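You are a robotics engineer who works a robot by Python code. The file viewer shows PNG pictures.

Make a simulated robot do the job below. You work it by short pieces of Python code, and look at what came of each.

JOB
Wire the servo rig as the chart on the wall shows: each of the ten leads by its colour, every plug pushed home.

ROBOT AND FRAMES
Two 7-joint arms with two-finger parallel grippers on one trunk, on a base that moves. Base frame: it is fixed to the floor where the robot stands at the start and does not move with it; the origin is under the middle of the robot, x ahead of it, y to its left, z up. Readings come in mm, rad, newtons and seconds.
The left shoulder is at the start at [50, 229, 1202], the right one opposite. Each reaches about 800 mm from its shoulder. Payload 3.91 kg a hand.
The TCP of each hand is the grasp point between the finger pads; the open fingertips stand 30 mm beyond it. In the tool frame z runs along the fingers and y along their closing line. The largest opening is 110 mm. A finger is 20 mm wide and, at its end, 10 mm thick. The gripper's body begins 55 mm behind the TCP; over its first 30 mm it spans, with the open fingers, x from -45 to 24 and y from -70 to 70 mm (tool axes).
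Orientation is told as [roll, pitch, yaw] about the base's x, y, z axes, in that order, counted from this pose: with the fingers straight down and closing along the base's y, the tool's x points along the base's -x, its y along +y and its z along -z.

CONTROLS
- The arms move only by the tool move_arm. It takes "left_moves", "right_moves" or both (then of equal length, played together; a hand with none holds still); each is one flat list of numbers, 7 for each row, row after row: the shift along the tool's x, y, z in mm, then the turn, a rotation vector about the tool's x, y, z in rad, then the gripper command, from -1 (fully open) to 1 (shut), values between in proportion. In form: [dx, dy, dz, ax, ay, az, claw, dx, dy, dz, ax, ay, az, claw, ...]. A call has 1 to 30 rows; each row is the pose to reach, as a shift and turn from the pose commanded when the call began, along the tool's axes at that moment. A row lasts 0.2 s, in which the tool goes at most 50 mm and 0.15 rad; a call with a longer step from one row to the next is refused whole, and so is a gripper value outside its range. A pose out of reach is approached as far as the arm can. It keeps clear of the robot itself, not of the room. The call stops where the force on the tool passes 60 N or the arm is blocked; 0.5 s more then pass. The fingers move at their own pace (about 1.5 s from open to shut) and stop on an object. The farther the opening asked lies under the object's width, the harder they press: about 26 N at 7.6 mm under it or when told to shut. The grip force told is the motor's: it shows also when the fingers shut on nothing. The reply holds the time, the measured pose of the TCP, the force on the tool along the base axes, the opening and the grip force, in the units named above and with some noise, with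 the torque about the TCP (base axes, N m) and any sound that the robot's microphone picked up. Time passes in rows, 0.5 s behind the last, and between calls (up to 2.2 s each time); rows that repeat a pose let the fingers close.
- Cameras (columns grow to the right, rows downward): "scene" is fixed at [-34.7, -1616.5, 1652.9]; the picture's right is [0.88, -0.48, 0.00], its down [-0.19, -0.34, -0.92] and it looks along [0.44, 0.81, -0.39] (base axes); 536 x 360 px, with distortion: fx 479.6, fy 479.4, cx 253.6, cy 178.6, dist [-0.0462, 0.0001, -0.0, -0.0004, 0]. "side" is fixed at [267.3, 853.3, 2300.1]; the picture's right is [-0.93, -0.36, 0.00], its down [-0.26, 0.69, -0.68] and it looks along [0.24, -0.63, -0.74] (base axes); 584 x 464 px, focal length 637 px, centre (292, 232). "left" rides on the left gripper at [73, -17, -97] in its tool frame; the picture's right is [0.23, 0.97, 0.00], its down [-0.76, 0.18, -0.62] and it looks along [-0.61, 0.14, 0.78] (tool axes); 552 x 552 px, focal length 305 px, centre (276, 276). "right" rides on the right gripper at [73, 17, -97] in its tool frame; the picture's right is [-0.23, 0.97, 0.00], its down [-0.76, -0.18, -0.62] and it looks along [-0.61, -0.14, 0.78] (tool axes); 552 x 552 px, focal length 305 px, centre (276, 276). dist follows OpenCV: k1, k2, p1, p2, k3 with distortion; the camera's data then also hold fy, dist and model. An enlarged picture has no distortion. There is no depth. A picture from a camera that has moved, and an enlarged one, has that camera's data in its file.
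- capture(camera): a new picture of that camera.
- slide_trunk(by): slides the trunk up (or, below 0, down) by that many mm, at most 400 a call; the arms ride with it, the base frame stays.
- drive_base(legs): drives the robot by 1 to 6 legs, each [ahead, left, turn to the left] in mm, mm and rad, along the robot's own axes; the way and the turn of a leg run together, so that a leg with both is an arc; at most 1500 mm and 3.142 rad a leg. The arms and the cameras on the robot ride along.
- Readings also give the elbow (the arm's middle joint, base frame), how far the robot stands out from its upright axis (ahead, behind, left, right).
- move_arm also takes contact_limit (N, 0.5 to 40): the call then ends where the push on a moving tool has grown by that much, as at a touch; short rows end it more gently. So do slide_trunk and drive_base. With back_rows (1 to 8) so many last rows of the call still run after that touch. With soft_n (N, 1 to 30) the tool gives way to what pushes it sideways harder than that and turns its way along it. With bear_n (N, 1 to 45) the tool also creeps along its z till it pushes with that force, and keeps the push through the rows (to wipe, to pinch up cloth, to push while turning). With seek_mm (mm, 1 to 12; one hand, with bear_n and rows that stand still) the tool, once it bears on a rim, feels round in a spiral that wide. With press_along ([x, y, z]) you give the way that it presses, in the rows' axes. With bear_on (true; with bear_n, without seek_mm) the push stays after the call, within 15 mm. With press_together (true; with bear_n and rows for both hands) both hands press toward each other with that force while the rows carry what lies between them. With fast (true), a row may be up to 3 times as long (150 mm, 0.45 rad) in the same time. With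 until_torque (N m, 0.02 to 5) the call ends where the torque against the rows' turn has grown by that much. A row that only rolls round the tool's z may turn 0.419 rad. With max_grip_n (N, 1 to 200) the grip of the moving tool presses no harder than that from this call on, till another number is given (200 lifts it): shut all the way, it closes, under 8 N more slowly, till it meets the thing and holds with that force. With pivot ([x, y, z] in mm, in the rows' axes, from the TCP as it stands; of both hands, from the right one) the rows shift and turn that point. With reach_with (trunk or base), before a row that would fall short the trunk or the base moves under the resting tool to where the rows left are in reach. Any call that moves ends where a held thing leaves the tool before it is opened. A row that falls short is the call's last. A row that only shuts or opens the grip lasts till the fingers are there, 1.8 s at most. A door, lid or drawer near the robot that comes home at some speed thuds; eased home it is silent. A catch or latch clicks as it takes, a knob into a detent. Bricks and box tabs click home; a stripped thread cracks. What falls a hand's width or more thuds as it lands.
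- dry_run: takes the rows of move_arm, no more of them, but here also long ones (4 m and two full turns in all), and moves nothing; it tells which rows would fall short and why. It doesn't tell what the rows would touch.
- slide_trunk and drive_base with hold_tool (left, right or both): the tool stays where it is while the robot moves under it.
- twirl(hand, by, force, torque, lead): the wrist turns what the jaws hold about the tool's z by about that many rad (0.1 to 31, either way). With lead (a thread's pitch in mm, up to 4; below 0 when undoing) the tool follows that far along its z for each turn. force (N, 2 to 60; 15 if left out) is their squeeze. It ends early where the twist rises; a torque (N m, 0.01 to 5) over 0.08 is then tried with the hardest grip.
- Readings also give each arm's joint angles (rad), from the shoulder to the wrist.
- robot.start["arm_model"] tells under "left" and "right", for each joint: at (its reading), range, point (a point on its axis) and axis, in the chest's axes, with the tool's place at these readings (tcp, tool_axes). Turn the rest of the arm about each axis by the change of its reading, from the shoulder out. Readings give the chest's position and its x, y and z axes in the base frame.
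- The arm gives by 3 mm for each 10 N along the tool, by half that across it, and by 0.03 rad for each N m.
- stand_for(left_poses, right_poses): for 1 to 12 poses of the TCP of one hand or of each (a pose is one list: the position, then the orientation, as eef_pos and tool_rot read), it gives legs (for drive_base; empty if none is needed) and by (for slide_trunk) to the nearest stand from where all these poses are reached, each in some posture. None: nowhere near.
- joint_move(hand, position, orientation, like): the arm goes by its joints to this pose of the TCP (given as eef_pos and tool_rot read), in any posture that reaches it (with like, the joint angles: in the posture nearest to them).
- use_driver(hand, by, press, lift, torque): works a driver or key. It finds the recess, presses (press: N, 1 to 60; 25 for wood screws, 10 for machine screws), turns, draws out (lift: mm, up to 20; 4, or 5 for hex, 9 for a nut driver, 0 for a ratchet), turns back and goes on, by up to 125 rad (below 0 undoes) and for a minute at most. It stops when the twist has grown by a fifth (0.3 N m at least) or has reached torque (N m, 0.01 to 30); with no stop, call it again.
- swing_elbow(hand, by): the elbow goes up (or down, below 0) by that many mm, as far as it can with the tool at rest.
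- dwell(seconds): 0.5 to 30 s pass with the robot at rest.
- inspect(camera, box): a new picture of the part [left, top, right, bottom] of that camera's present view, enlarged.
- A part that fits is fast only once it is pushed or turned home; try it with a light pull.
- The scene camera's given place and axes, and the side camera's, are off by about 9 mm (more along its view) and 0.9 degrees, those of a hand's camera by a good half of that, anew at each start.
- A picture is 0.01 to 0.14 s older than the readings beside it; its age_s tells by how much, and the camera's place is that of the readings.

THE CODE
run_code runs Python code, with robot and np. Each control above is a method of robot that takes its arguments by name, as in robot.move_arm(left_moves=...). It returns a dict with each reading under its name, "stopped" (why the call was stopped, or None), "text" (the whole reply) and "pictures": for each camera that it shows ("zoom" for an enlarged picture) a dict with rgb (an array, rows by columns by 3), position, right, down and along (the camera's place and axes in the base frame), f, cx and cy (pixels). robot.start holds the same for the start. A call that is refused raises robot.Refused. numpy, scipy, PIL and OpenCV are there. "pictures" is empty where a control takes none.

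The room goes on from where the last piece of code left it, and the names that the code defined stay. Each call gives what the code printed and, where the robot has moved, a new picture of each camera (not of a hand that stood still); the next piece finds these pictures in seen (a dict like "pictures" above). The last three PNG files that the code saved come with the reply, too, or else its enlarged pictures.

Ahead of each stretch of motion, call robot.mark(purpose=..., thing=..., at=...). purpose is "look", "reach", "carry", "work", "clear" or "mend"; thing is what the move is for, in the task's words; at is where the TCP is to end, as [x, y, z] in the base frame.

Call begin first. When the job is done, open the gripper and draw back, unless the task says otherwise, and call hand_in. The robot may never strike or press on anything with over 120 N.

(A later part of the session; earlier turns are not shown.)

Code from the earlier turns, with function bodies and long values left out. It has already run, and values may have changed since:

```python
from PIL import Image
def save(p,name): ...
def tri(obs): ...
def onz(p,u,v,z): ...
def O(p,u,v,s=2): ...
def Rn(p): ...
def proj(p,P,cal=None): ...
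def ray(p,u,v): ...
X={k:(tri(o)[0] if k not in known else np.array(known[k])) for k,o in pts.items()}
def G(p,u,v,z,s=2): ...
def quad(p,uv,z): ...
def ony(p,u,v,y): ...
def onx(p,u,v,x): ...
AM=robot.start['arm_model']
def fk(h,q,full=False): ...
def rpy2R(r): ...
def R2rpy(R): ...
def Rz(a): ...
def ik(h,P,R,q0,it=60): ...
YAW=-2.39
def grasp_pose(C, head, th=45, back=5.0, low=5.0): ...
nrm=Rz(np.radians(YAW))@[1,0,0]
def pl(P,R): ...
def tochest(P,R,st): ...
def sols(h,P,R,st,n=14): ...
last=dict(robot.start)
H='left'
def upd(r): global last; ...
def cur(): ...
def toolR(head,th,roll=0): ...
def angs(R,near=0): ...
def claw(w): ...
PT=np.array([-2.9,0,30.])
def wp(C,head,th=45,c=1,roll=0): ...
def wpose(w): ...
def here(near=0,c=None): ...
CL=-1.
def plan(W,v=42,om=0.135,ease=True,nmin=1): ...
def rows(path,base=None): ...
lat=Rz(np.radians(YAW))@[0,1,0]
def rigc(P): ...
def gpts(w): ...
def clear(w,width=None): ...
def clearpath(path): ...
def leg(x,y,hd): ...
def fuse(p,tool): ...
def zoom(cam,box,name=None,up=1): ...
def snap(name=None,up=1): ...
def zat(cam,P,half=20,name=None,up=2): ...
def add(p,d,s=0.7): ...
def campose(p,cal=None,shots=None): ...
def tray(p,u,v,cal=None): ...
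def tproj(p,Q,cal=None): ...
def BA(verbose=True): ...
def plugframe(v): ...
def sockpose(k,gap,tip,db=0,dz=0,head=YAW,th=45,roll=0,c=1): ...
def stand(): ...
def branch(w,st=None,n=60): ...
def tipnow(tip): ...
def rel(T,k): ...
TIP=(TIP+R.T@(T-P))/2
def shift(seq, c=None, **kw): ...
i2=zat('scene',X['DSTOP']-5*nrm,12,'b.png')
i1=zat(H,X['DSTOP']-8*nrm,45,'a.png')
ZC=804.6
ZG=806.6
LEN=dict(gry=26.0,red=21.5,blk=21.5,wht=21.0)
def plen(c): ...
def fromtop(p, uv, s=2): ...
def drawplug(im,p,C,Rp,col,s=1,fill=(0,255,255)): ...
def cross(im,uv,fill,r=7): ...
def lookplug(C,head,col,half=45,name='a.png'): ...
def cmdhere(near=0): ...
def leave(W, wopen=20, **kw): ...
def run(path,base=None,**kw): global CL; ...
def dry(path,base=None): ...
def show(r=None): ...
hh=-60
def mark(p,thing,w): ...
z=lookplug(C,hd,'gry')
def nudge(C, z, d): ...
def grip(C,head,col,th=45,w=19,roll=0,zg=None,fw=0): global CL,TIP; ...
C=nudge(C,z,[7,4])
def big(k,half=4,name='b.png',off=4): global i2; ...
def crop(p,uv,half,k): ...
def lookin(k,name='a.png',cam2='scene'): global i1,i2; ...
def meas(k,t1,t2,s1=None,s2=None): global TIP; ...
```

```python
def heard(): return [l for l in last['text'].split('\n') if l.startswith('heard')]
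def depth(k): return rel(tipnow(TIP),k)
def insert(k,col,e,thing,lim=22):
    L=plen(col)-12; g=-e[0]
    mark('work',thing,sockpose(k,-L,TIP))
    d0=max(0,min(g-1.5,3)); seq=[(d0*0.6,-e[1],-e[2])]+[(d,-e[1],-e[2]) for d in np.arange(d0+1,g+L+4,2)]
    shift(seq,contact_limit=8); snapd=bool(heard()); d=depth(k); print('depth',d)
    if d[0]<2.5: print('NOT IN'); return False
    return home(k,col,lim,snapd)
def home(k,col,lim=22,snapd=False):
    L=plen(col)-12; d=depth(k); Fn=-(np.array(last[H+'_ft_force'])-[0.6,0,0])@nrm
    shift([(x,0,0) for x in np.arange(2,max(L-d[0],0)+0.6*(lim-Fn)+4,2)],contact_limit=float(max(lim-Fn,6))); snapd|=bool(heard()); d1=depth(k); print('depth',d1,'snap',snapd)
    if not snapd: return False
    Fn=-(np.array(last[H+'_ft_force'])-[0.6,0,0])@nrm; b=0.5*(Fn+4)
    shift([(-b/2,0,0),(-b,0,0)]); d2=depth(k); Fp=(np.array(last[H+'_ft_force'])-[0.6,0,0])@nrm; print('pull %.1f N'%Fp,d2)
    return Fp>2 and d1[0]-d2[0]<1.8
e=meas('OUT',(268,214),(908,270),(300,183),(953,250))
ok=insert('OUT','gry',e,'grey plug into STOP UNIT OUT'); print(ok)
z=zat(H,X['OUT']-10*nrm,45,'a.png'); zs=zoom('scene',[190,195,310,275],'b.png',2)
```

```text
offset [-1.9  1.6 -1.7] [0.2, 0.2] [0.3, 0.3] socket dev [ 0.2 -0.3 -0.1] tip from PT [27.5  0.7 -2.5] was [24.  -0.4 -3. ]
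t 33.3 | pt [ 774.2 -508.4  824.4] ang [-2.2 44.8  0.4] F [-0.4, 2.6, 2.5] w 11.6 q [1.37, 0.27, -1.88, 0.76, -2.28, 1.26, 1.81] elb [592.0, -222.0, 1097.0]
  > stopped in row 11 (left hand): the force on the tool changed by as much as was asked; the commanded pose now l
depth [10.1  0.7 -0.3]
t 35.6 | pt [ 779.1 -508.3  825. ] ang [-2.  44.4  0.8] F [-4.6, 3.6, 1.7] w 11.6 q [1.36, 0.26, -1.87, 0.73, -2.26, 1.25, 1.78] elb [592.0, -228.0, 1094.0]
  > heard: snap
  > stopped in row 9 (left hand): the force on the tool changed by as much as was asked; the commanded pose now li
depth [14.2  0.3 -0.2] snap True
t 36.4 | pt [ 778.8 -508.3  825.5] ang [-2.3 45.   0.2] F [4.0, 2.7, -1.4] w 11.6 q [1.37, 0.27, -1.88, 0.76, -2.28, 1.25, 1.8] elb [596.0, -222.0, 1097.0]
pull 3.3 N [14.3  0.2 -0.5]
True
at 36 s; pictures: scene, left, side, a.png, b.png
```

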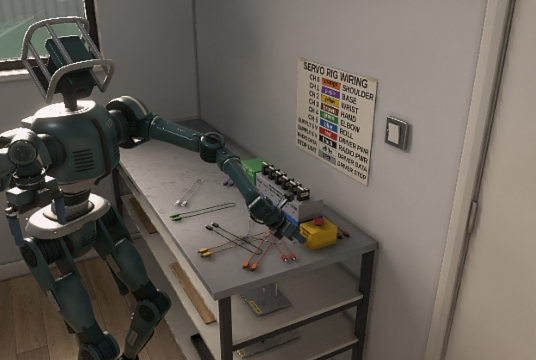

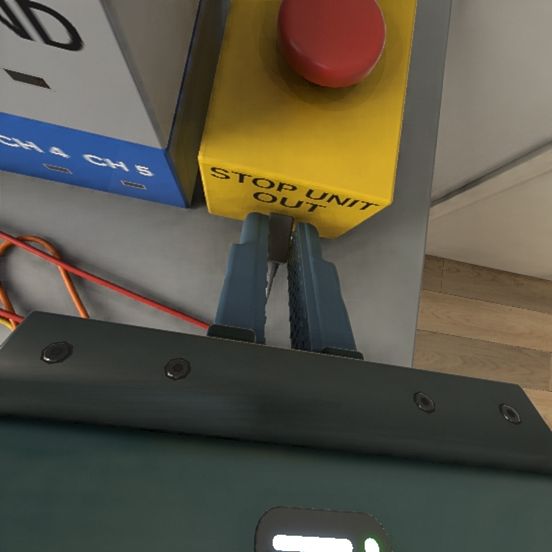

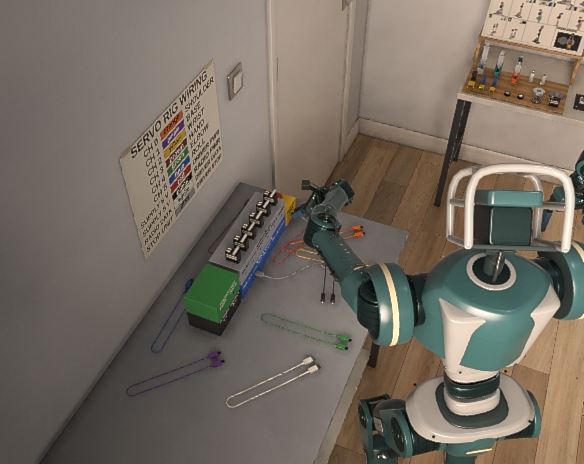

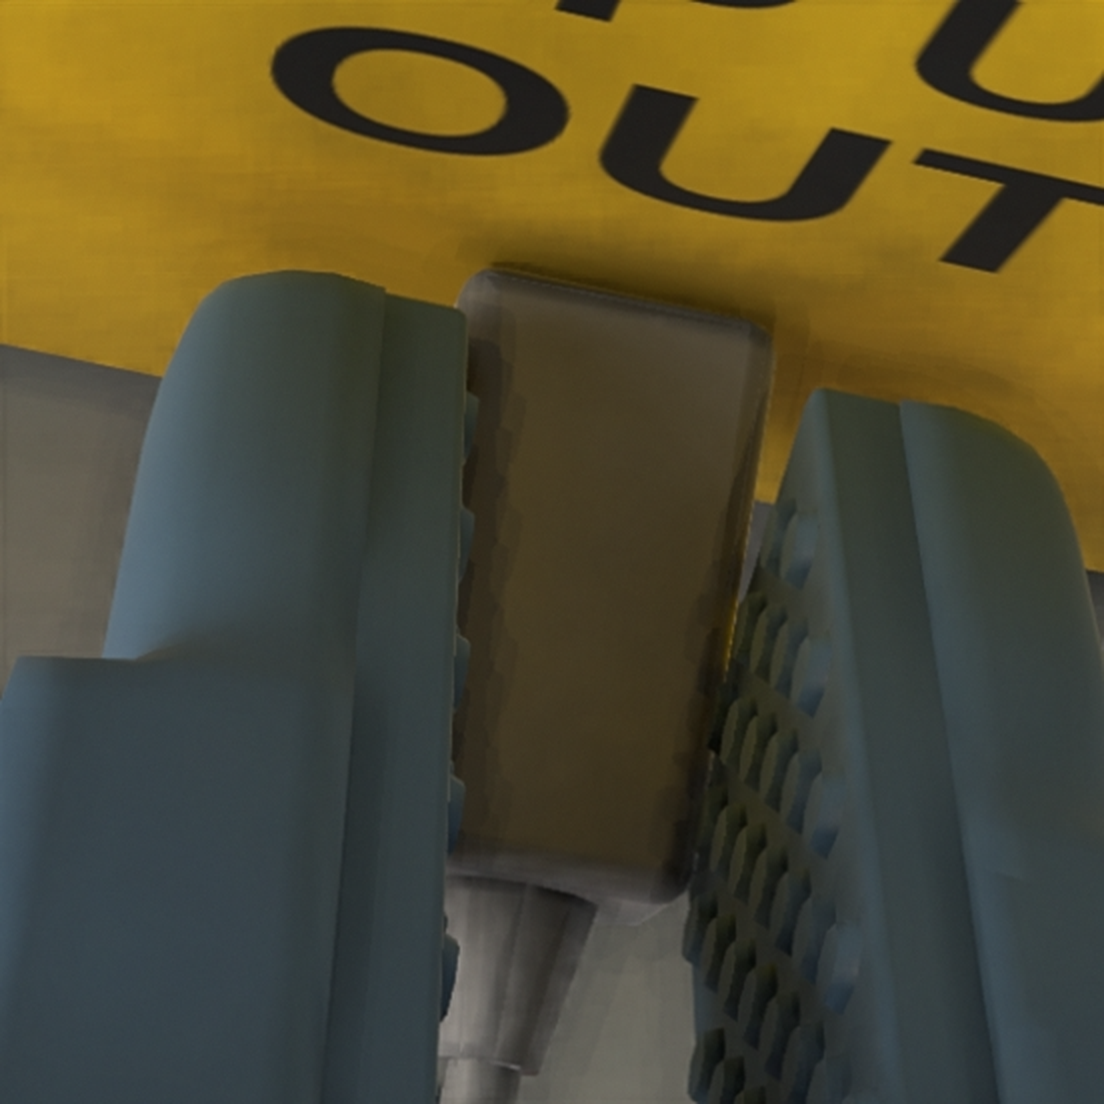

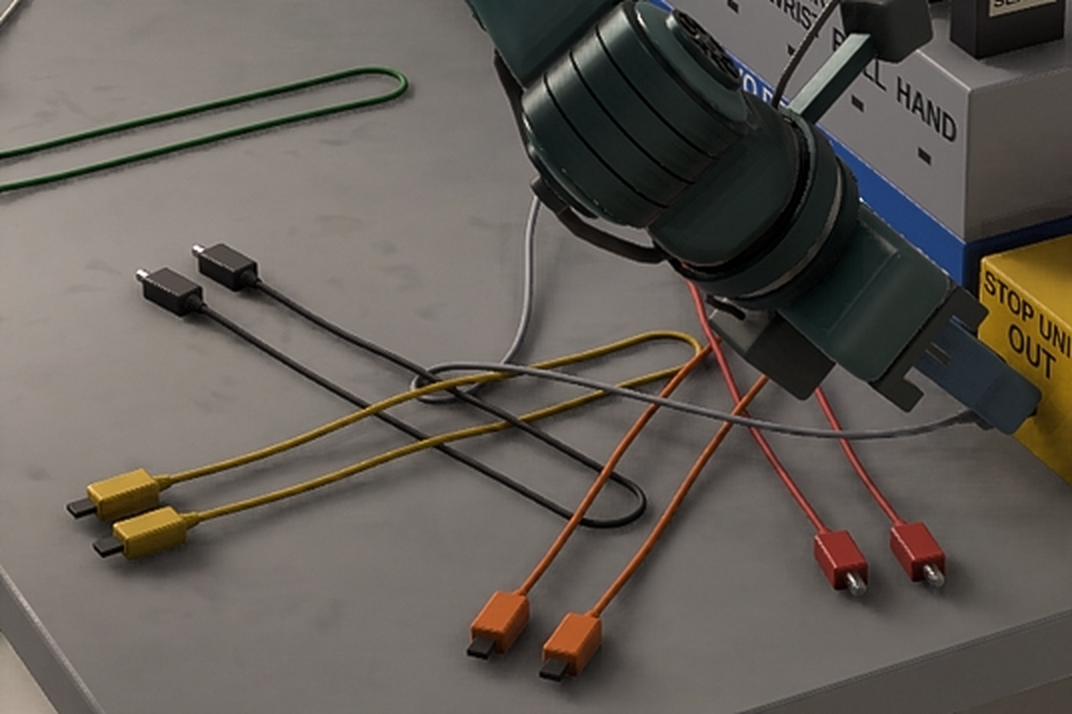

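```python
def cmdhere(near=0):
    w=here(near); F=(np.array(last[H+'_ft_force'])-[0.6,0,0]); Fn=F@nrm
    w[:3]-=0.45*Fn*nrm+0.3*(F@lat)*lat+[0,0,0.3*F[2]]; w[4]-=0.06*Fn; return w,Fn
def hover(C,head,w=19,th=45,dz=24): return wp([C[0],C[1],ZG+dz],head,th,claw(w))
C=X['red1'].copy(); C[2]=ZC; hd=-106
path,base=leave([wp([735,-525,862],-45,33,claw(19)),hover(C,hd)],v=25,om=0.125)
if dry(path,base):
    mark('reach','red lead, first plug',hover(C,hd,dz=0)); run(path,base); z=lookplug(C,hd,'red')
```

```text
20 rows {'rig': (23.7, 19), 'servos': (20.0, 19), 'stop': (3.4, 1), 'button': (30.4, 1), 'table': (22.0, 1), 'wall': (235.2, 19)} 
 every row is in reach
t 40.8 | pt [ 687.4 -541.1  828.7] ang [-106.2   45.1    0.1] F [-0.5, -0.7, 0.9] w 20.0 q [1.19, 0.69, -1.48, 1.05, -1.22, 0.62, -0.76] elb [666.0, -112.0, 1071.0]
at 41 s; pictures: scene, left, side, a.png
```

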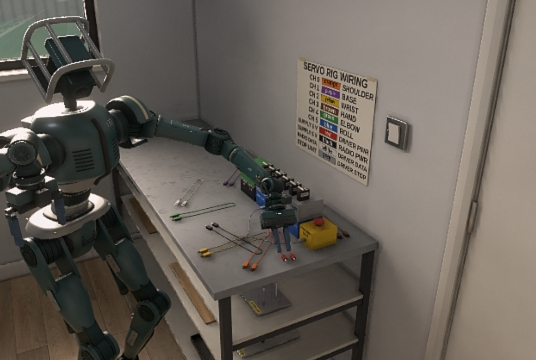

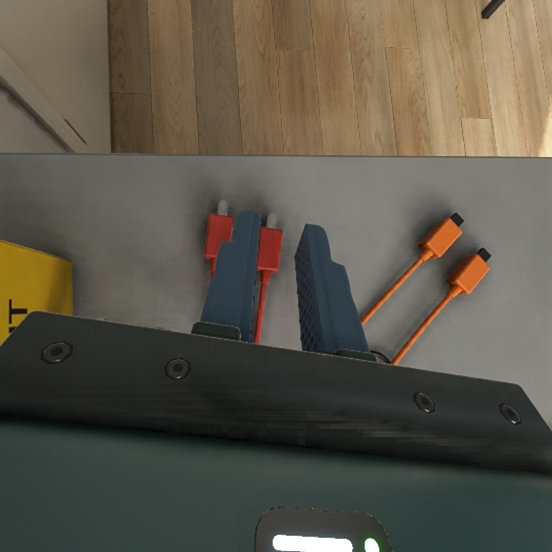

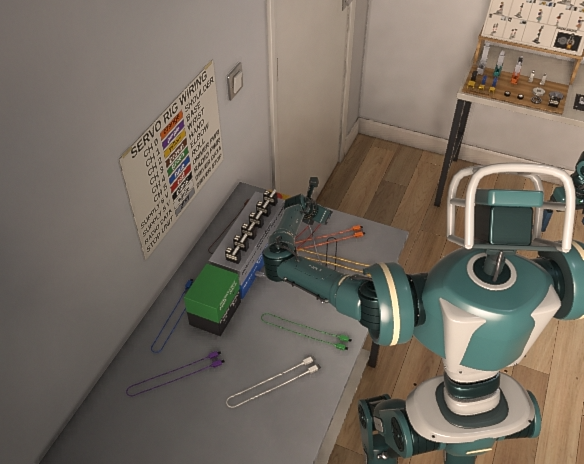

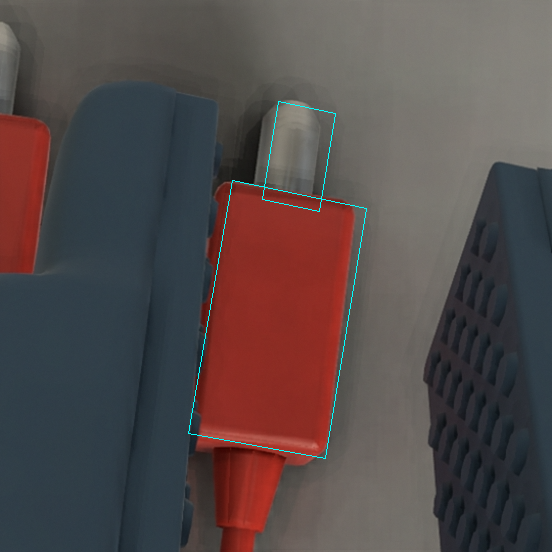

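```python
LEN.update(red=22,blk=22)
def carry(k,mid,thing,col,gap=7,head0=None,th=45,**kw):
    w0=here(head0); w3=sockpose(k,gap,TIP,th=th); w2=w3.copy(); w2[:3]+=-14*nrm+[0,0,12]; w2[4]-=2
    w1=w0.copy(); w1[2]+=26; w1[4]-=4
    path=plan([w0,w1]+mid+[w2,w3],**{'v':32,'om':0.125,**kw})
    if not dry(path): return False
    mark('carry',thing,sockpose(k,12-plen(col),TIP,th=th)); run(path); lookin(k); return True
C=nudge(C,z,[-11,-3])
if grip(C,hd,'red'):
    carry('DPWR',[wp([695,-400,885],-60,32)],'red lead to DRIVER PWR','red',head0=hd)
```

```text
t 42.1 | pt [ 687.3 -542.   807.2] ang [-106.2   44.7   -0.2] F [-0.3, -0.8, 0.5] w 20.0 q [1.14, 0.65, -1.45, 0.98, -1.2, 0.62, -0.83] elb [663.0, -121.0, 1059.0]
t 42.6 | pt [ 687.3 -542.   807.3] ang [-106.1   44.9   -0.2] F [-0.4, 0.0, 0.6] w 11.8 q [1.14, 0.65, -1.45, 0.98, -1.2, 0.62, -0.83] elb [663.0, -121.0, 1059.0]
tip from PT [21.  -0.4 -3.8]
19 rows {'rig': (18.9, 18), 'servos': (20.0, 0), 'stop': (31.3, 0), 'button': (57.5, 0), 'table': (15.6, 0), 'wall': (235.8, 0)} 
 every row is in reach
t 46.9 | pt [ 776.6 -170.2  825.4] ang [-2.1 45.1  0.2] F [0.7, -0.2, -0.1] w 11.8 q [1.32, 1.37, -1.96, 2.11, -2.74, 1.4, 2.12] elb [687.0, 84.0, 1133.0]
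tip rel socket [-8.1  1.9 -0.6]
tip px [250.7 295.3] [813.3 273.5] socket px [298.1 189. ] [936.4 251.2]
at 47 s; pictures: scene, left, side, a.png
```

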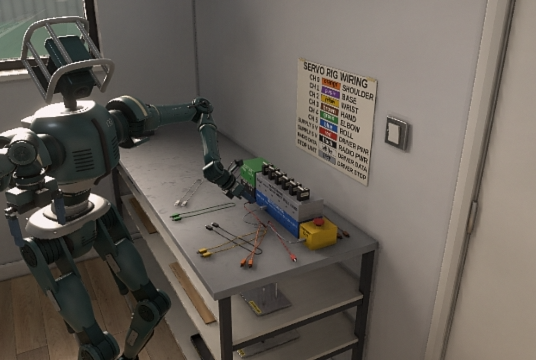

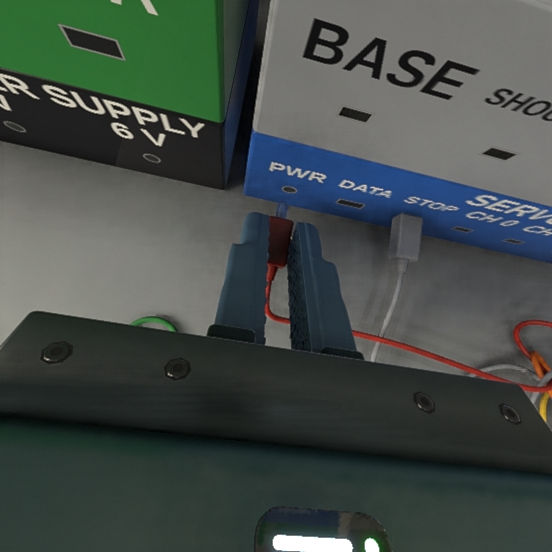

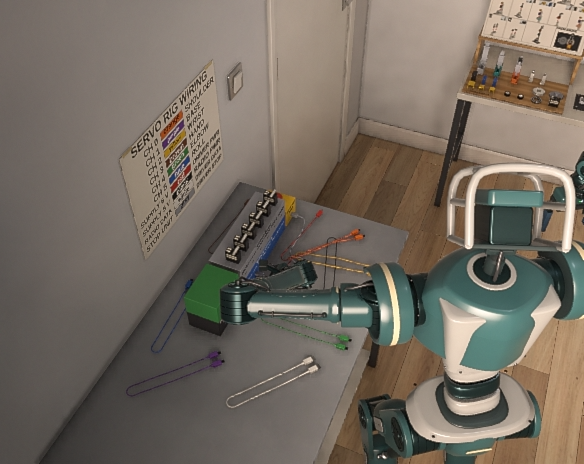

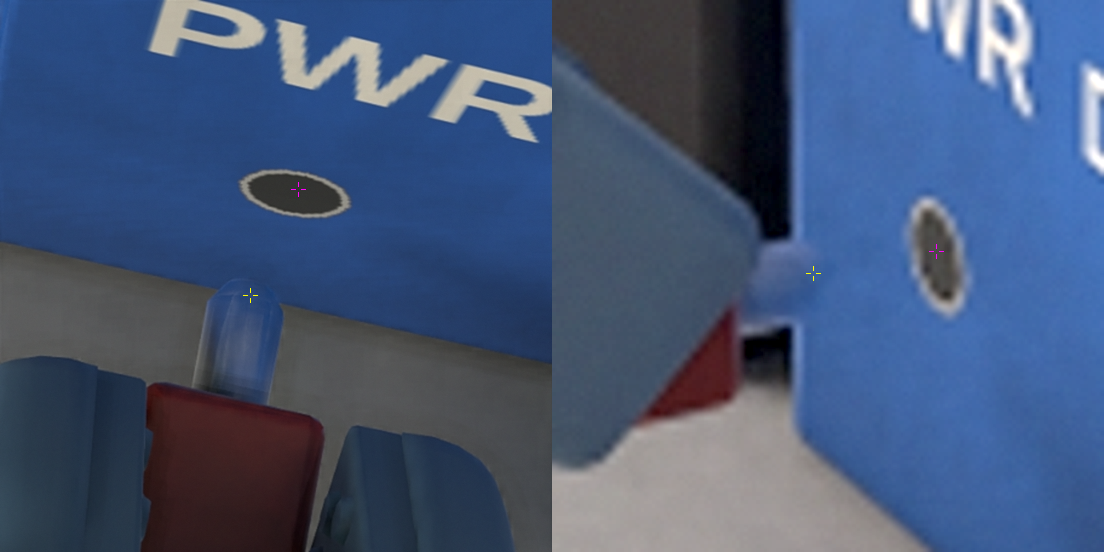

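```python
e=meas('DPWR',(248,283),(817,272),(295,194),(938,256))
ok=insert('DPWR','red',e,'red plug into DRIVER PWR'); print(ok)
z=zat(H,X['DPWR']-10*nrm,45,'a.png',1); zs=zoom('scene',[190,195,310,275],'b.png',2)
```

```text
offset [-7.4  2.3 -0.3] [0.2, 0.2] [0.2, 0.2] socket dev [-0.   0.  -0.5] tip from PT [21.6 -0.1 -3.5] was [21.  -0.4 -3.8]
t 49.7 | pt [ 789.1 -173.   826.6] ang [-2.1 44.6  0.4] F [-1.6, 2.7, 0.6] w 11.8 q [1.32, 1.38, -1.94, 2.06, -2.71, 1.37, 2.08] elb [688.0, 87.0, 1139.0]
  > stopped in row 10 (left hand): the force on the tool changed by as much as was asked; the commanded pose now l
depth [5.2 0.  0.8]
t 52.1 | pt [ 793.2 -174.   826.6] ang [-2.4 44.4  0.1] F [-2.8, 0.8, 2.8] w 11.7 q [1.31, 1.38, -1.93, 2.05, -2.71, 1.35, 2.07] elb [689.0, 89.0, 1135.0]
  > heard: snap
  > stopped in row 9 (left hand): the force on the tool changed by as much as was asked; the commanded pose now li
depth [ 9.3 -0.8  0.8] snap True
t 52.8 | pt [ 793.1 -174.   826.5] ang [-2.1 44.9  0. ] F [2.5, 1.8, -1.5] w 11.7 q [1.31, 1.38, -1.93, 2.06, -2.72, 1.36, 2.08] elb [686.0, 87.0, 1138.0]
pull 1.8 N [ 9.8 -0.2  0.5]
False
at 53 s; pictures: scene, left, side, a.png, b.png
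```

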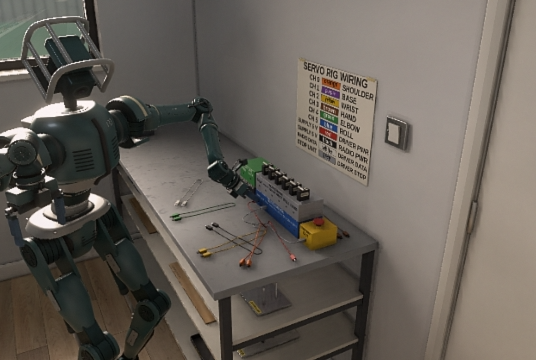

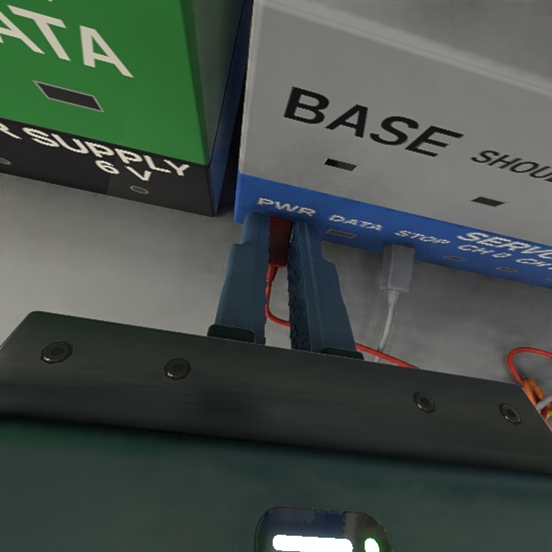

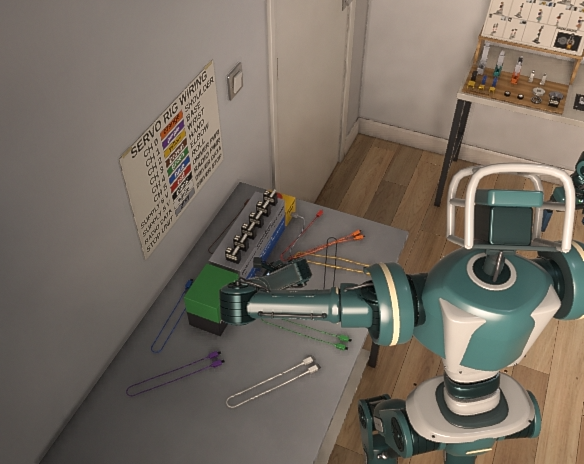

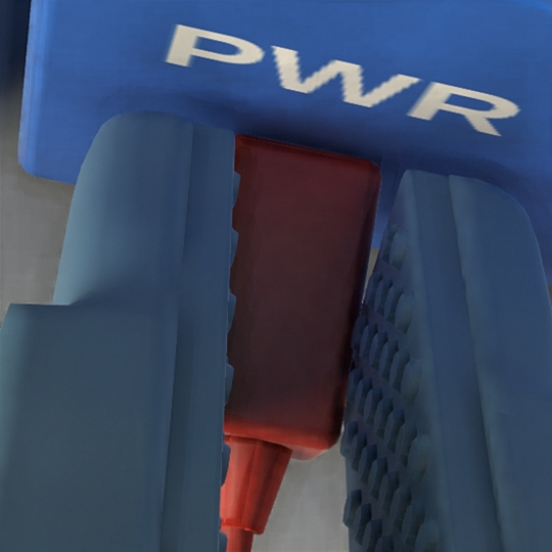

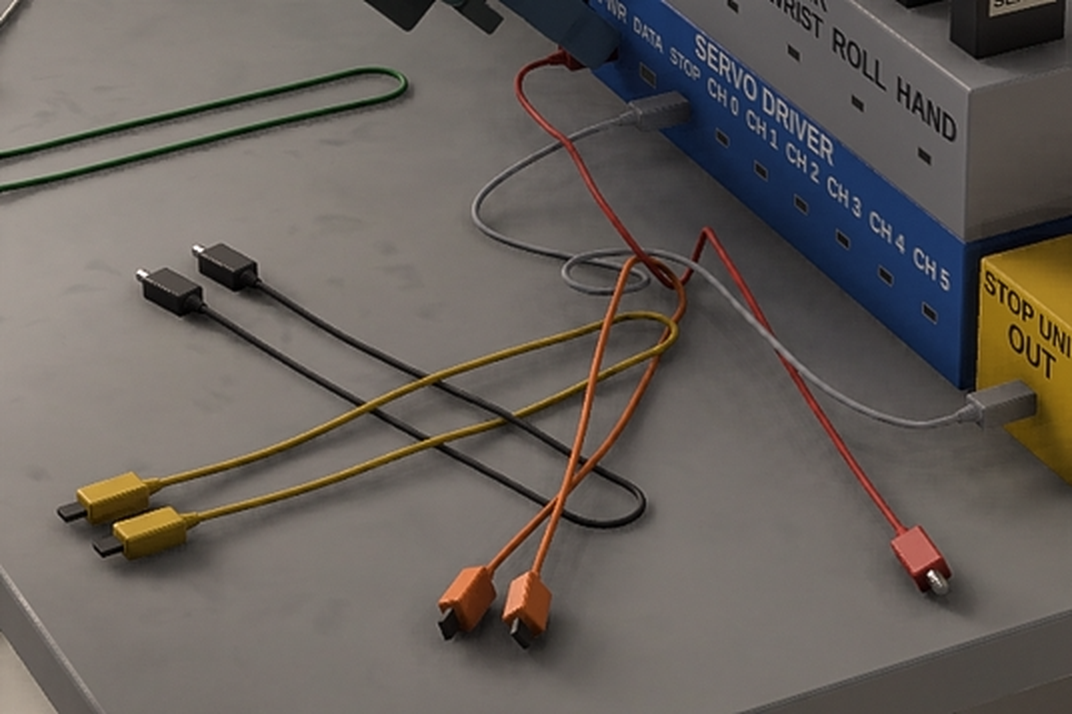

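```python
def two(C,name='a.png',hs=11,hd=11):
    global v1,v2
    z=zat('scene',C,hs); v1=crop(z,proj(z,C),138,2); z=zat('side',C,hd); v2=crop(z,proj(z,C),138,2)
    im=Image.new('RGB',(1104,552)); im.paste(Image.fromarray(v1['rgb']),(0,0)); im.paste(Image.fromarray(v2['rgb']),(552,0)); im.save(name)
def T2(a,b): 
    P,r=tri([(v1,*a),(v2,b[0]-552,b[1])]); print(P,r); return P
C=G(zs,921,560,ZC+1.5); print(C)
two(C)
zt=zoom('scene',[232,205,292,250],'b.png',2)
```

```text
[ 710.5 -558.6  806.1]
at 56 s; pictures: a.png, b.png
```

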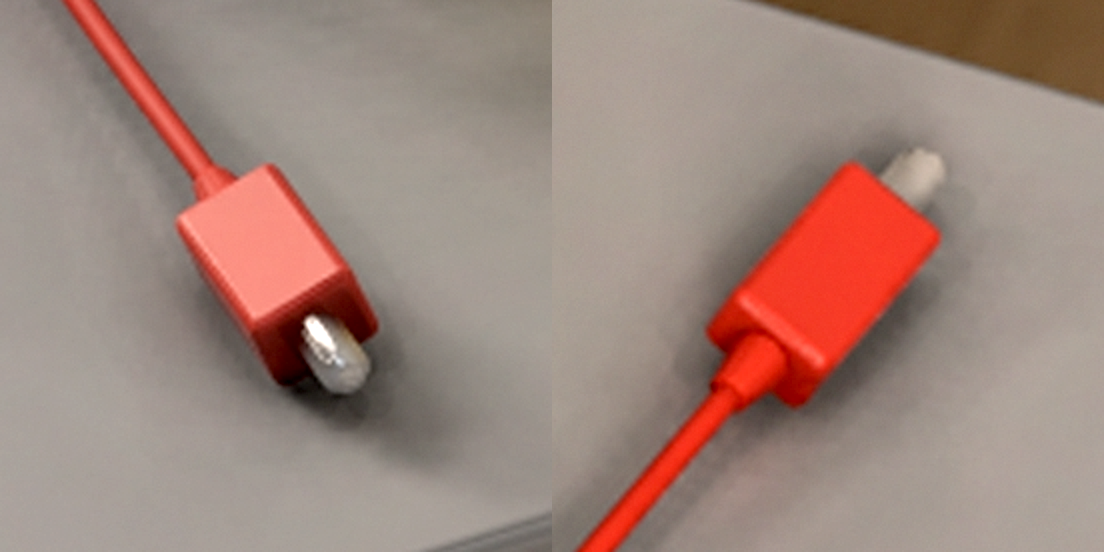

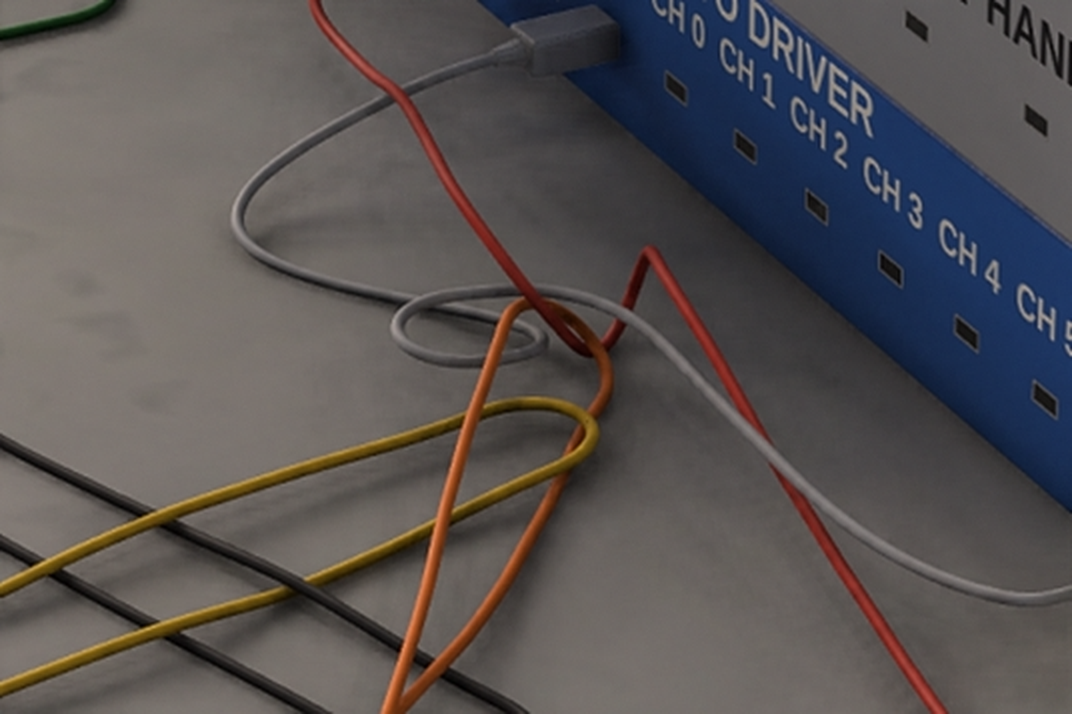

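```python
def axis(tip,rear,col):
    d=tip-rear; u=d/np.linalg.norm(d); hd=np.degrees(np.arctan2(d[1],d[0])); C=((tip-plen(col)*u)+(rear+18.5*u))/2
    print('C',C,'heading %.1f pitch %.1f len %.1f'%(hd,np.degrees(np.arcsin(u[2])),np.linalg.norm(d))); return C,hd
C,hd=axis(T2((345,372),(926,158)),T2((203,175),(728,390)),'red')
for hh in(-100,-96,-92): print(hh,{k:round(v) for k,v in clear(hover(C,hh,24,dz=0)).items()})
hh=-95
path,base=leave([wp([730,-330,880],-45,32,claw(24)),wp([712,-520,850],-88,42,claw(24)),hover(C,hh,24)],v=34,om=0.125)
dry(path,base)
```

```text
[ 706.5 -578.   806.5] [0.2, 0.2]
[ 714.3 -538.9  806.7] [0.3, 0.3]
C [ 710.8 -556.7  806.6] heading -101.4 pitch -0.4 len 39.9
-100 {'rig': 4, 'servos': 11, 'stop': 13, 'button': 41, 'table': 3, 'wall': 227}
-96 {'rig': 13, 'servos': 22, 'stop': 18, 'button': 46, 'table': 3, 'wall': 238}
-92 {'rig': 23, 'servos': 33, 'stop': 24, 'button': 51, 'table': 3, 'wall': 249}
19 rows {'rig': (3.0, 1), 'servos': (20.0, 1), 'stop': (22.5, 18), 'button': (47.3, 18), 'table': (23.0, 1), 'wall': (236.0, 1)} 
 every row is in reach
at 58 s; pictures: scene, side
```

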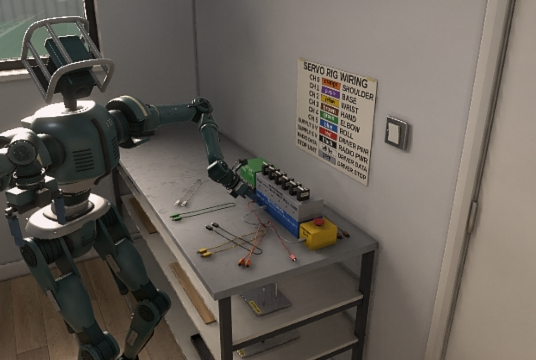

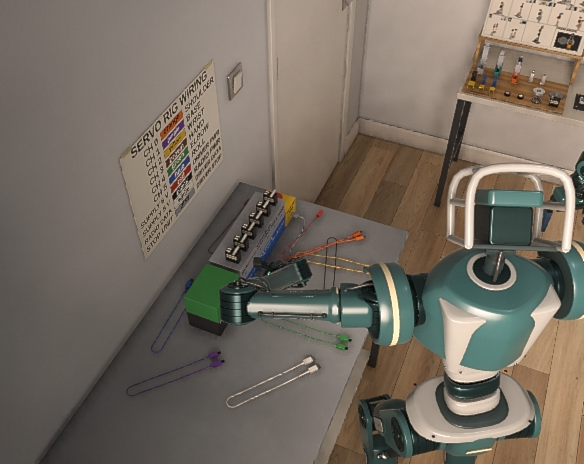

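```python
mark('reach','red lead, second plug',hover(C,hh,dz=0)); run(path,base); z=lookplug(C,hd,'red')
def margin(w,st=None,q0=None):
    p,r=tochest(*wpose(w),st or stand()); rg=np.array(AM[H]['range']); best=(-1,None)
    for j3 in(-0.8,-1.2,-1.6,-2.0,-2.3):
        q,e=ik(H,p,r,q0 if q0 is not None else [0.2-j3*0.6,1.4,j3,2.1,-2.6,1.3,2.0],60)
        m=np.minimum(q-rg[:,0],rg[:,1]-q).min()
        if e<1e-3 and m>best[0]: best=(round(float(m),2),np.round(q,2).tolist())
    return best
for k in('6V','5V','RPWR','RDATA','BASE'):
    for th,ro in((45,0),(38,0),(45,-12),(45,12)): print(k,th,ro,margin(sockpose(k,7,TIP,th=th,roll=ro)))
```

```text
t 62.9 | pt [ 704.7 -556.2  830.7] ang [-95.6  45.    0.4] F [-0.2, -0.2, 0.7] w 23.7 q [1.27, 0.66, -1.63, 1.05, -1.34, 0.49, -0.44] elb [666.0, -127.0, 1084.0]
6V 45 0 (0.01, [0.29, 1.6, -1.03, 2.21, -2.85, 1.29, 2.13])
6V 38 0 (0.21, [0.33, 1.66, -1.01, 2.19, -2.66, 1.18, 2.03])
6V 45 -12 (-1, None)
6V 45 12 (0.14, [1.6, 1.46, -2.31, 2.16, -2.72, 1.47, 2.0])
5V 45 0 (-1, None)
5V 38 0 (0.12, [1.64, 1.91, -2.26, 2.23, -2.74, 1.13, 1.76])
5V 45 -12 (-1, None)
5V 45 12 (0.04, [0.28, 1.68, -1.11, 2.22, -2.82, 1.34, 2.04])
RPWR 45 0 (0.09, [1.44, 1.97, -1.97, 2.38, -2.77, 1.23, 1.79])
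RPWR 38 0 (0.18, [0.4, 2.03, -1.11, 2.33, -2.56, 0.95, 2.05])
RPWR 45 -12 (0.05, [1.67, 2.17, -2.14, 2.37, -2.81, 1.03, 1.73])
RPWR 45 12 (0.16, [1.12, 1.81, -1.69, 2.35, -2.69, 1.42, 1.78])
RDATA 45 0 (0.18, [0.41, 1.76, -0.99, 2.33, -2.67, 1.3, 2.05])
RDATA 38 0 (0.22, [1.83, 1.8, -2.16, 2.29, -2.52, 1.38, 1.69])
RDATA 45 -12 (0.06, [1.73, 1.91, -2.19, 2.36, -2.81, 1.19, 1.91])
RDATA 45 12 (0.23, [1.77, 1.6, -2.23, 2.28, -2.63, 1.59, 1.78])
BASE 45 0 (0.28, [1.74, 1.43, -2.19, 2.21, -2.59, 1.48, 2.01])
BASE 38 0 (0.34, [0.61, 1.46, -0.9, 2.17, -2.47, 1.5, 1.79])
BASE 45 -12 (0.14, [0.47, 1.57, -0.93, 2.27, -2.72, 1.32, 2.11])
BASE 45 12 (0.38, [1.74, 1.29, -2.19, 2.14, -2.47, 1.62, 1.92])
at 63 s; pictures: scene, left, side, a.png
```

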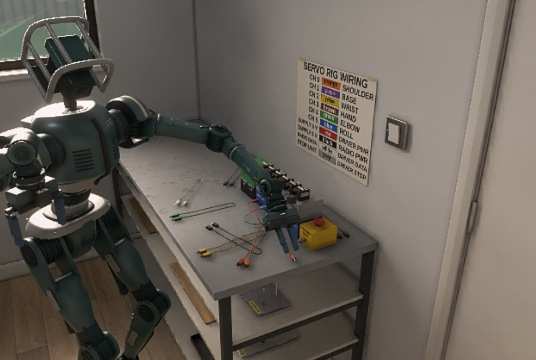

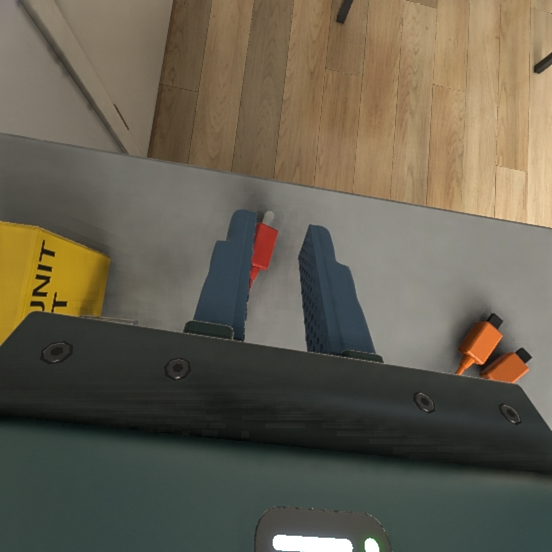

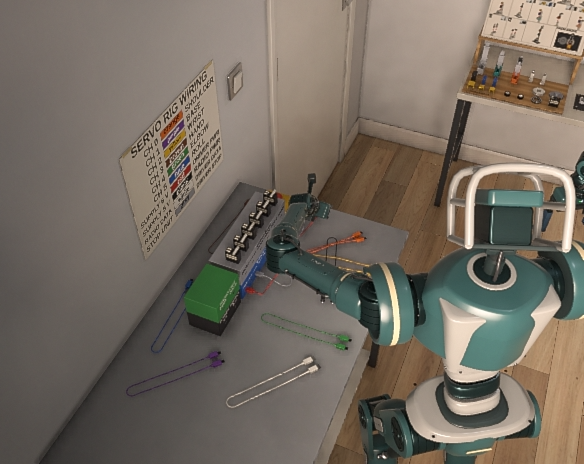

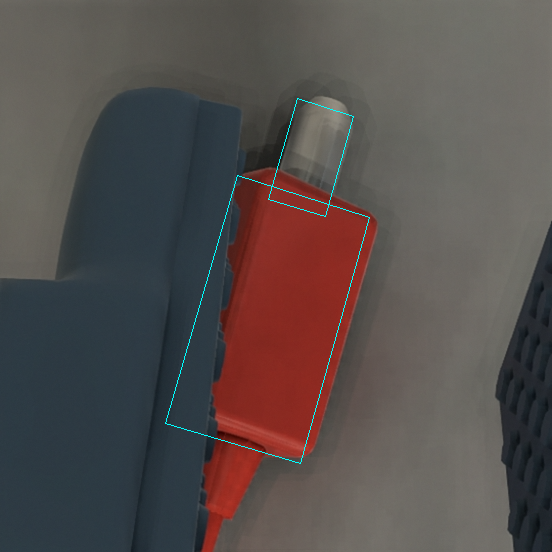

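```python
print({k:round(v) for k,v in clear(sockpose('6V',-10,PT+toolR(0,39).T@[23.5,0,-1.5],th=39),13).items()})
if grip(C,hh,'red',th=39,w=24,zg=806.3,fw=-1.5):
    TIP=TIP+toolR(0,39).T@[0,0,0]
    carry('6V',[wp([700,-400,872],-62,30),wp([715,-220,868],-22,31)],'red lead to SUPPLY 6 V','red',head0=hh,th=39,gap=8)
```

```text
{'rig': 4, 'servos': 44, 'stop': 315, 'button': 339, 'table': 21, 'wall': 237}
t 66.6 | pt [ 712.5 -556.3  806.8] ang [-94.6  39.    0.1] F [-0.2, -0.5, 0.3] w 23.7 q [1.27, 0.59, -1.65, 0.91, -1.33, 0.58, -0.45] elb [655.0, -147.0, 1083.0]
t 67.4 | pt [ 712.1 -554.8  806.1] ang [-94.6  39.    0.1] F [0.8, -0.8, 0.3] w 14.0 q [1.26, 0.59, -1.65, 0.92, -1.33, 0.58, -0.45] elb [653.0, -144.0, 1082.0]
tip from PT [24.1 -0.4  2.1]
at 67 s; pictures: scene, left, side
```

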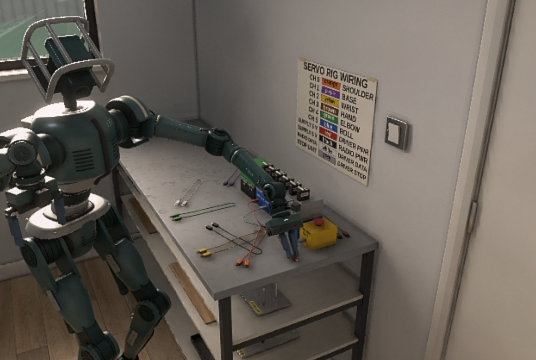

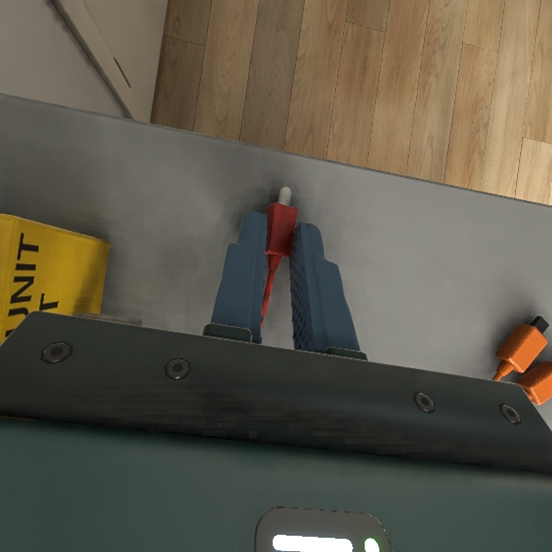

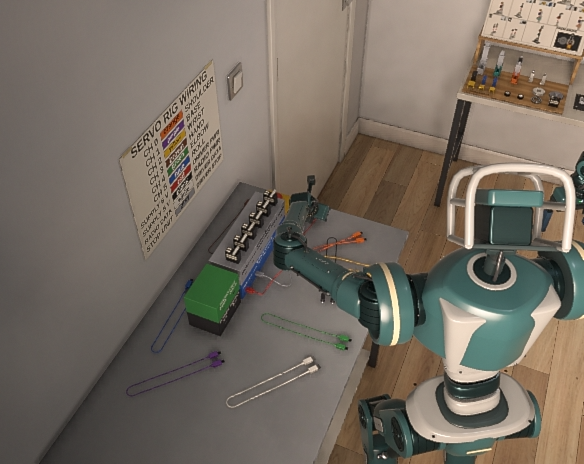

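```python
def inhand(name='a.png'):
    global v1,v2
    P,R=snap()['fused']; Q=P+R@PT+5*(R@toolR(0,45).T@[1,0,0])
    v1=zat(H,Q,45); z=zat('scene',Q,9); v2=crop(z,proj(z,Q),138,2)
    im=Image.new('RGB',(1104,552)); im.paste(Image.fromarray(v1['rgb']),(0,0)); im.paste(Image.fromarray(v2['rgb']),(552,0)); im.save(name)
inhand()
```

```text
at 67 s; pictures: a.png
```

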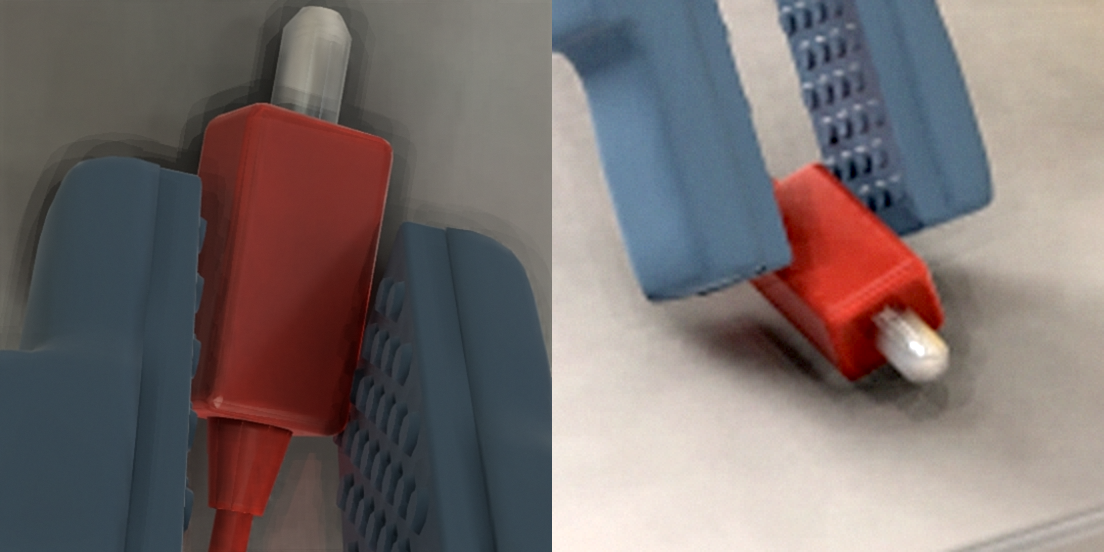

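```python
tipw=T2((316,10),(925,360)); f=Rz(np.radians(hh))@[1,0,0]; l=Rz(np.radians(hh))@[0,1,0]
w0=here(hh); a=w0.copy(); a[6]=claw(19); b=a.copy(); b[5]=12; b[:3]+=1.5*f-0.6*l; b[2]=808.8
print(rel(tipw,'OUT'),(tipw-w0[:3])@f,(tipw-w0[:3])@l,clear(b))
mark('mend','red lead, second plug',b)
r=upd(robot.move_arm(left_moves=[0,0,0,0,0,0,claw(19)])); CL=claw(19)
r=run(plan([a,b],om=0.08,ease=False),wpose(w0),contact_limit=4)
if not r['stopped']: r=upd(robot.move_arm(left_moves=[0,0,0,0,0,0,1])); CL=1.; show()
inhand()
```

```text
[ 710.7 -580.6  807.5] [0.5, 0.5]
[-77.9 -75.7 -15.3] 25.837394818282363 0.9000461231759107 {'rig': np.float64(38.63068508380251), 'servos': np.float64(59.89393494585242), 'stop': np.float64(32.98748571294198), 'button': np.float64(59.46669394691956), 'table': np.float64(1.8734468571153684), 'wall': np.float64(265.4666939469196)}
t 69.3 | pt [ 712.8 -555.6  808.5] ang [-94.7  39.2  11.9] F [-0.3, 0.0, 0.9] w 18.9 q [1.4, 0.6, -1.92, 1.09, -1.72, 0.42, -0.01] elb [661.0, -147.0, 1110.0]
t 70.0 | pt [ 713.  -555.4  808.5] ang [-94.6  39.1  11.8] F [0.3, 0.1, -0.1] w 12.1 q [1.4, 0.6, -1.91, 1.09, -1.71, 0.42, -0.02] elb [661.0, -147.0, 1110.0]
at 70 s; pictures: scene, left, side, a.png
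```

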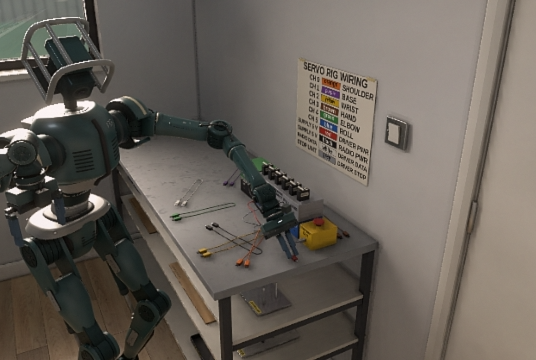

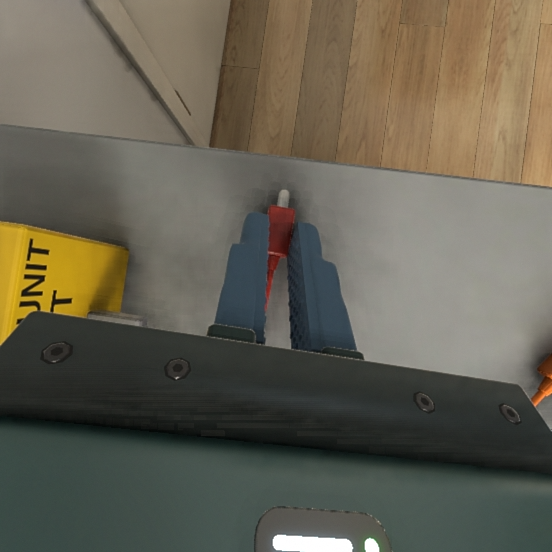

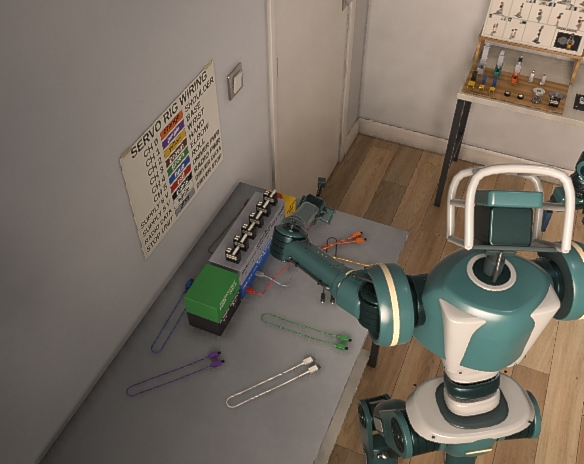

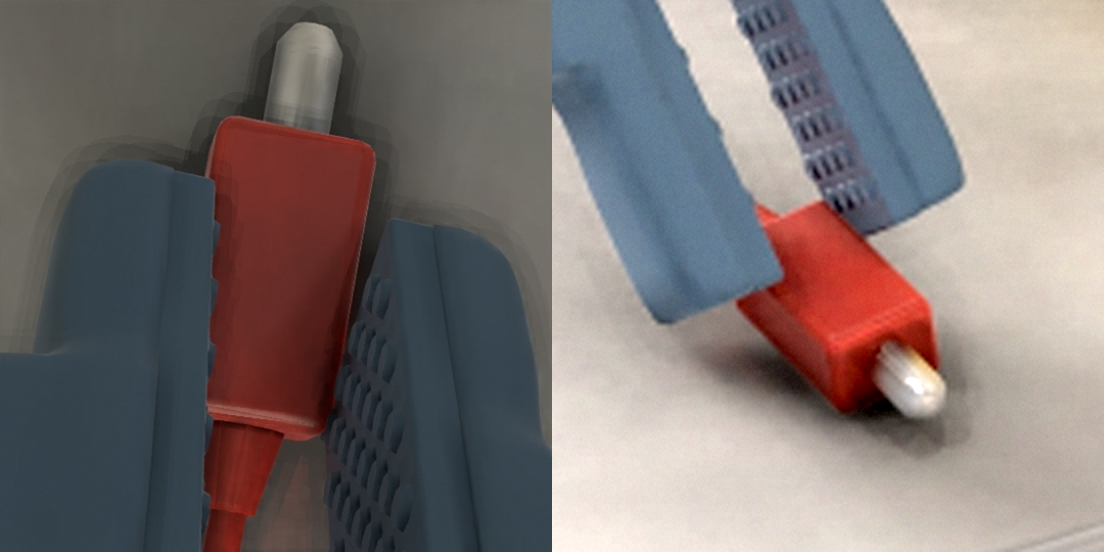

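```python
def tplane(p,uv,up,th):   # tool point seen at uv, lying 'up' above PT in the plug's frame
    o,d=tray(p,*uv); n=toolR(0,th).T@[0,0,1]; return o+d*((PT-o)@n+up)/(d@n)
tipw=T2((308,26),(921,393)); P,R=v1['fused']; TIP=R.T@(tipw-P); tv=toolR(0,39)@(TIP-PT); print(tv)
rr=toolR(0,39)@(tplane(v1,(232,512),tv[2],39)-PT); tt=toolR(0,39)@(tplane(v1,(308,26),tv[2],39)-PT); yaw=np.degrees(np.arctan2(tt[1]-rr[1],tt[0]-rr[0])); print(rr,tt,yaw)
def carry(k,mid,thing,col,gap=7,head0=None,th=45,yaw=0,roll=0,**kw):
    w0=here(head0); w3=sockpose(k,gap,TIP,th=th,head=YAW-yaw,roll=roll); w2=w3.copy(); w2[:3]+=-14*nrm+[0,0,12]; w2[4]-=2
    w1=w0.copy(); w1[2]+=26; w1[4]-=4
    path=plan([w0,w1]+mid+[w2,w3],**{'v':32,'om':0.125,**kw})
    if not dry(path): return False
    mark('carry',thing,sockpose(k,12-plen(col),TIP,th=th,roll=roll)); run(path); lookin(k); return True
carry('6V',[wp([700,-400,868],-62,30,1,5),wp([715,-220,868],-22,31)],'red lead to SUPPLY 6 V','red',head0=hh,th=39,gap=8,yaw=yaw)
```

```text
[ 711.4 -581.3  806. ] [0.8, 0.8]
[25.9  0.1 -2.9]
[-13.8  -0.2  -2.9] [26.2  0.9 -2.9] 1.473502216221165
18 rows {'rig': (23.6, 17), 'servos': (57.2, 17), 'stop': (37.0, 0), 'button': (58.3, 0), 'table': (14.6, 0), 'wall': (256.6, 17)} 
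 every row is in reach
t 74.0 | pt [ 773.8 -105.4  824.9] ang [-3.8 39.1  0.3] F [-0.2, -0.1, -0.8] w 12.1 q [1.39, 1.65, -2.04, 2.21, -2.71, 1.23, 1.96] elb [654.0, 160.0, 1152.0]
tip rel socket [-8.6 -1.9 -0. ]
tip px [302.  306.6] [834.4 290.4] socket px [294.9 178.4] [935.  253.9]
at 74 s; pictures: scene, left, side, a.png
```

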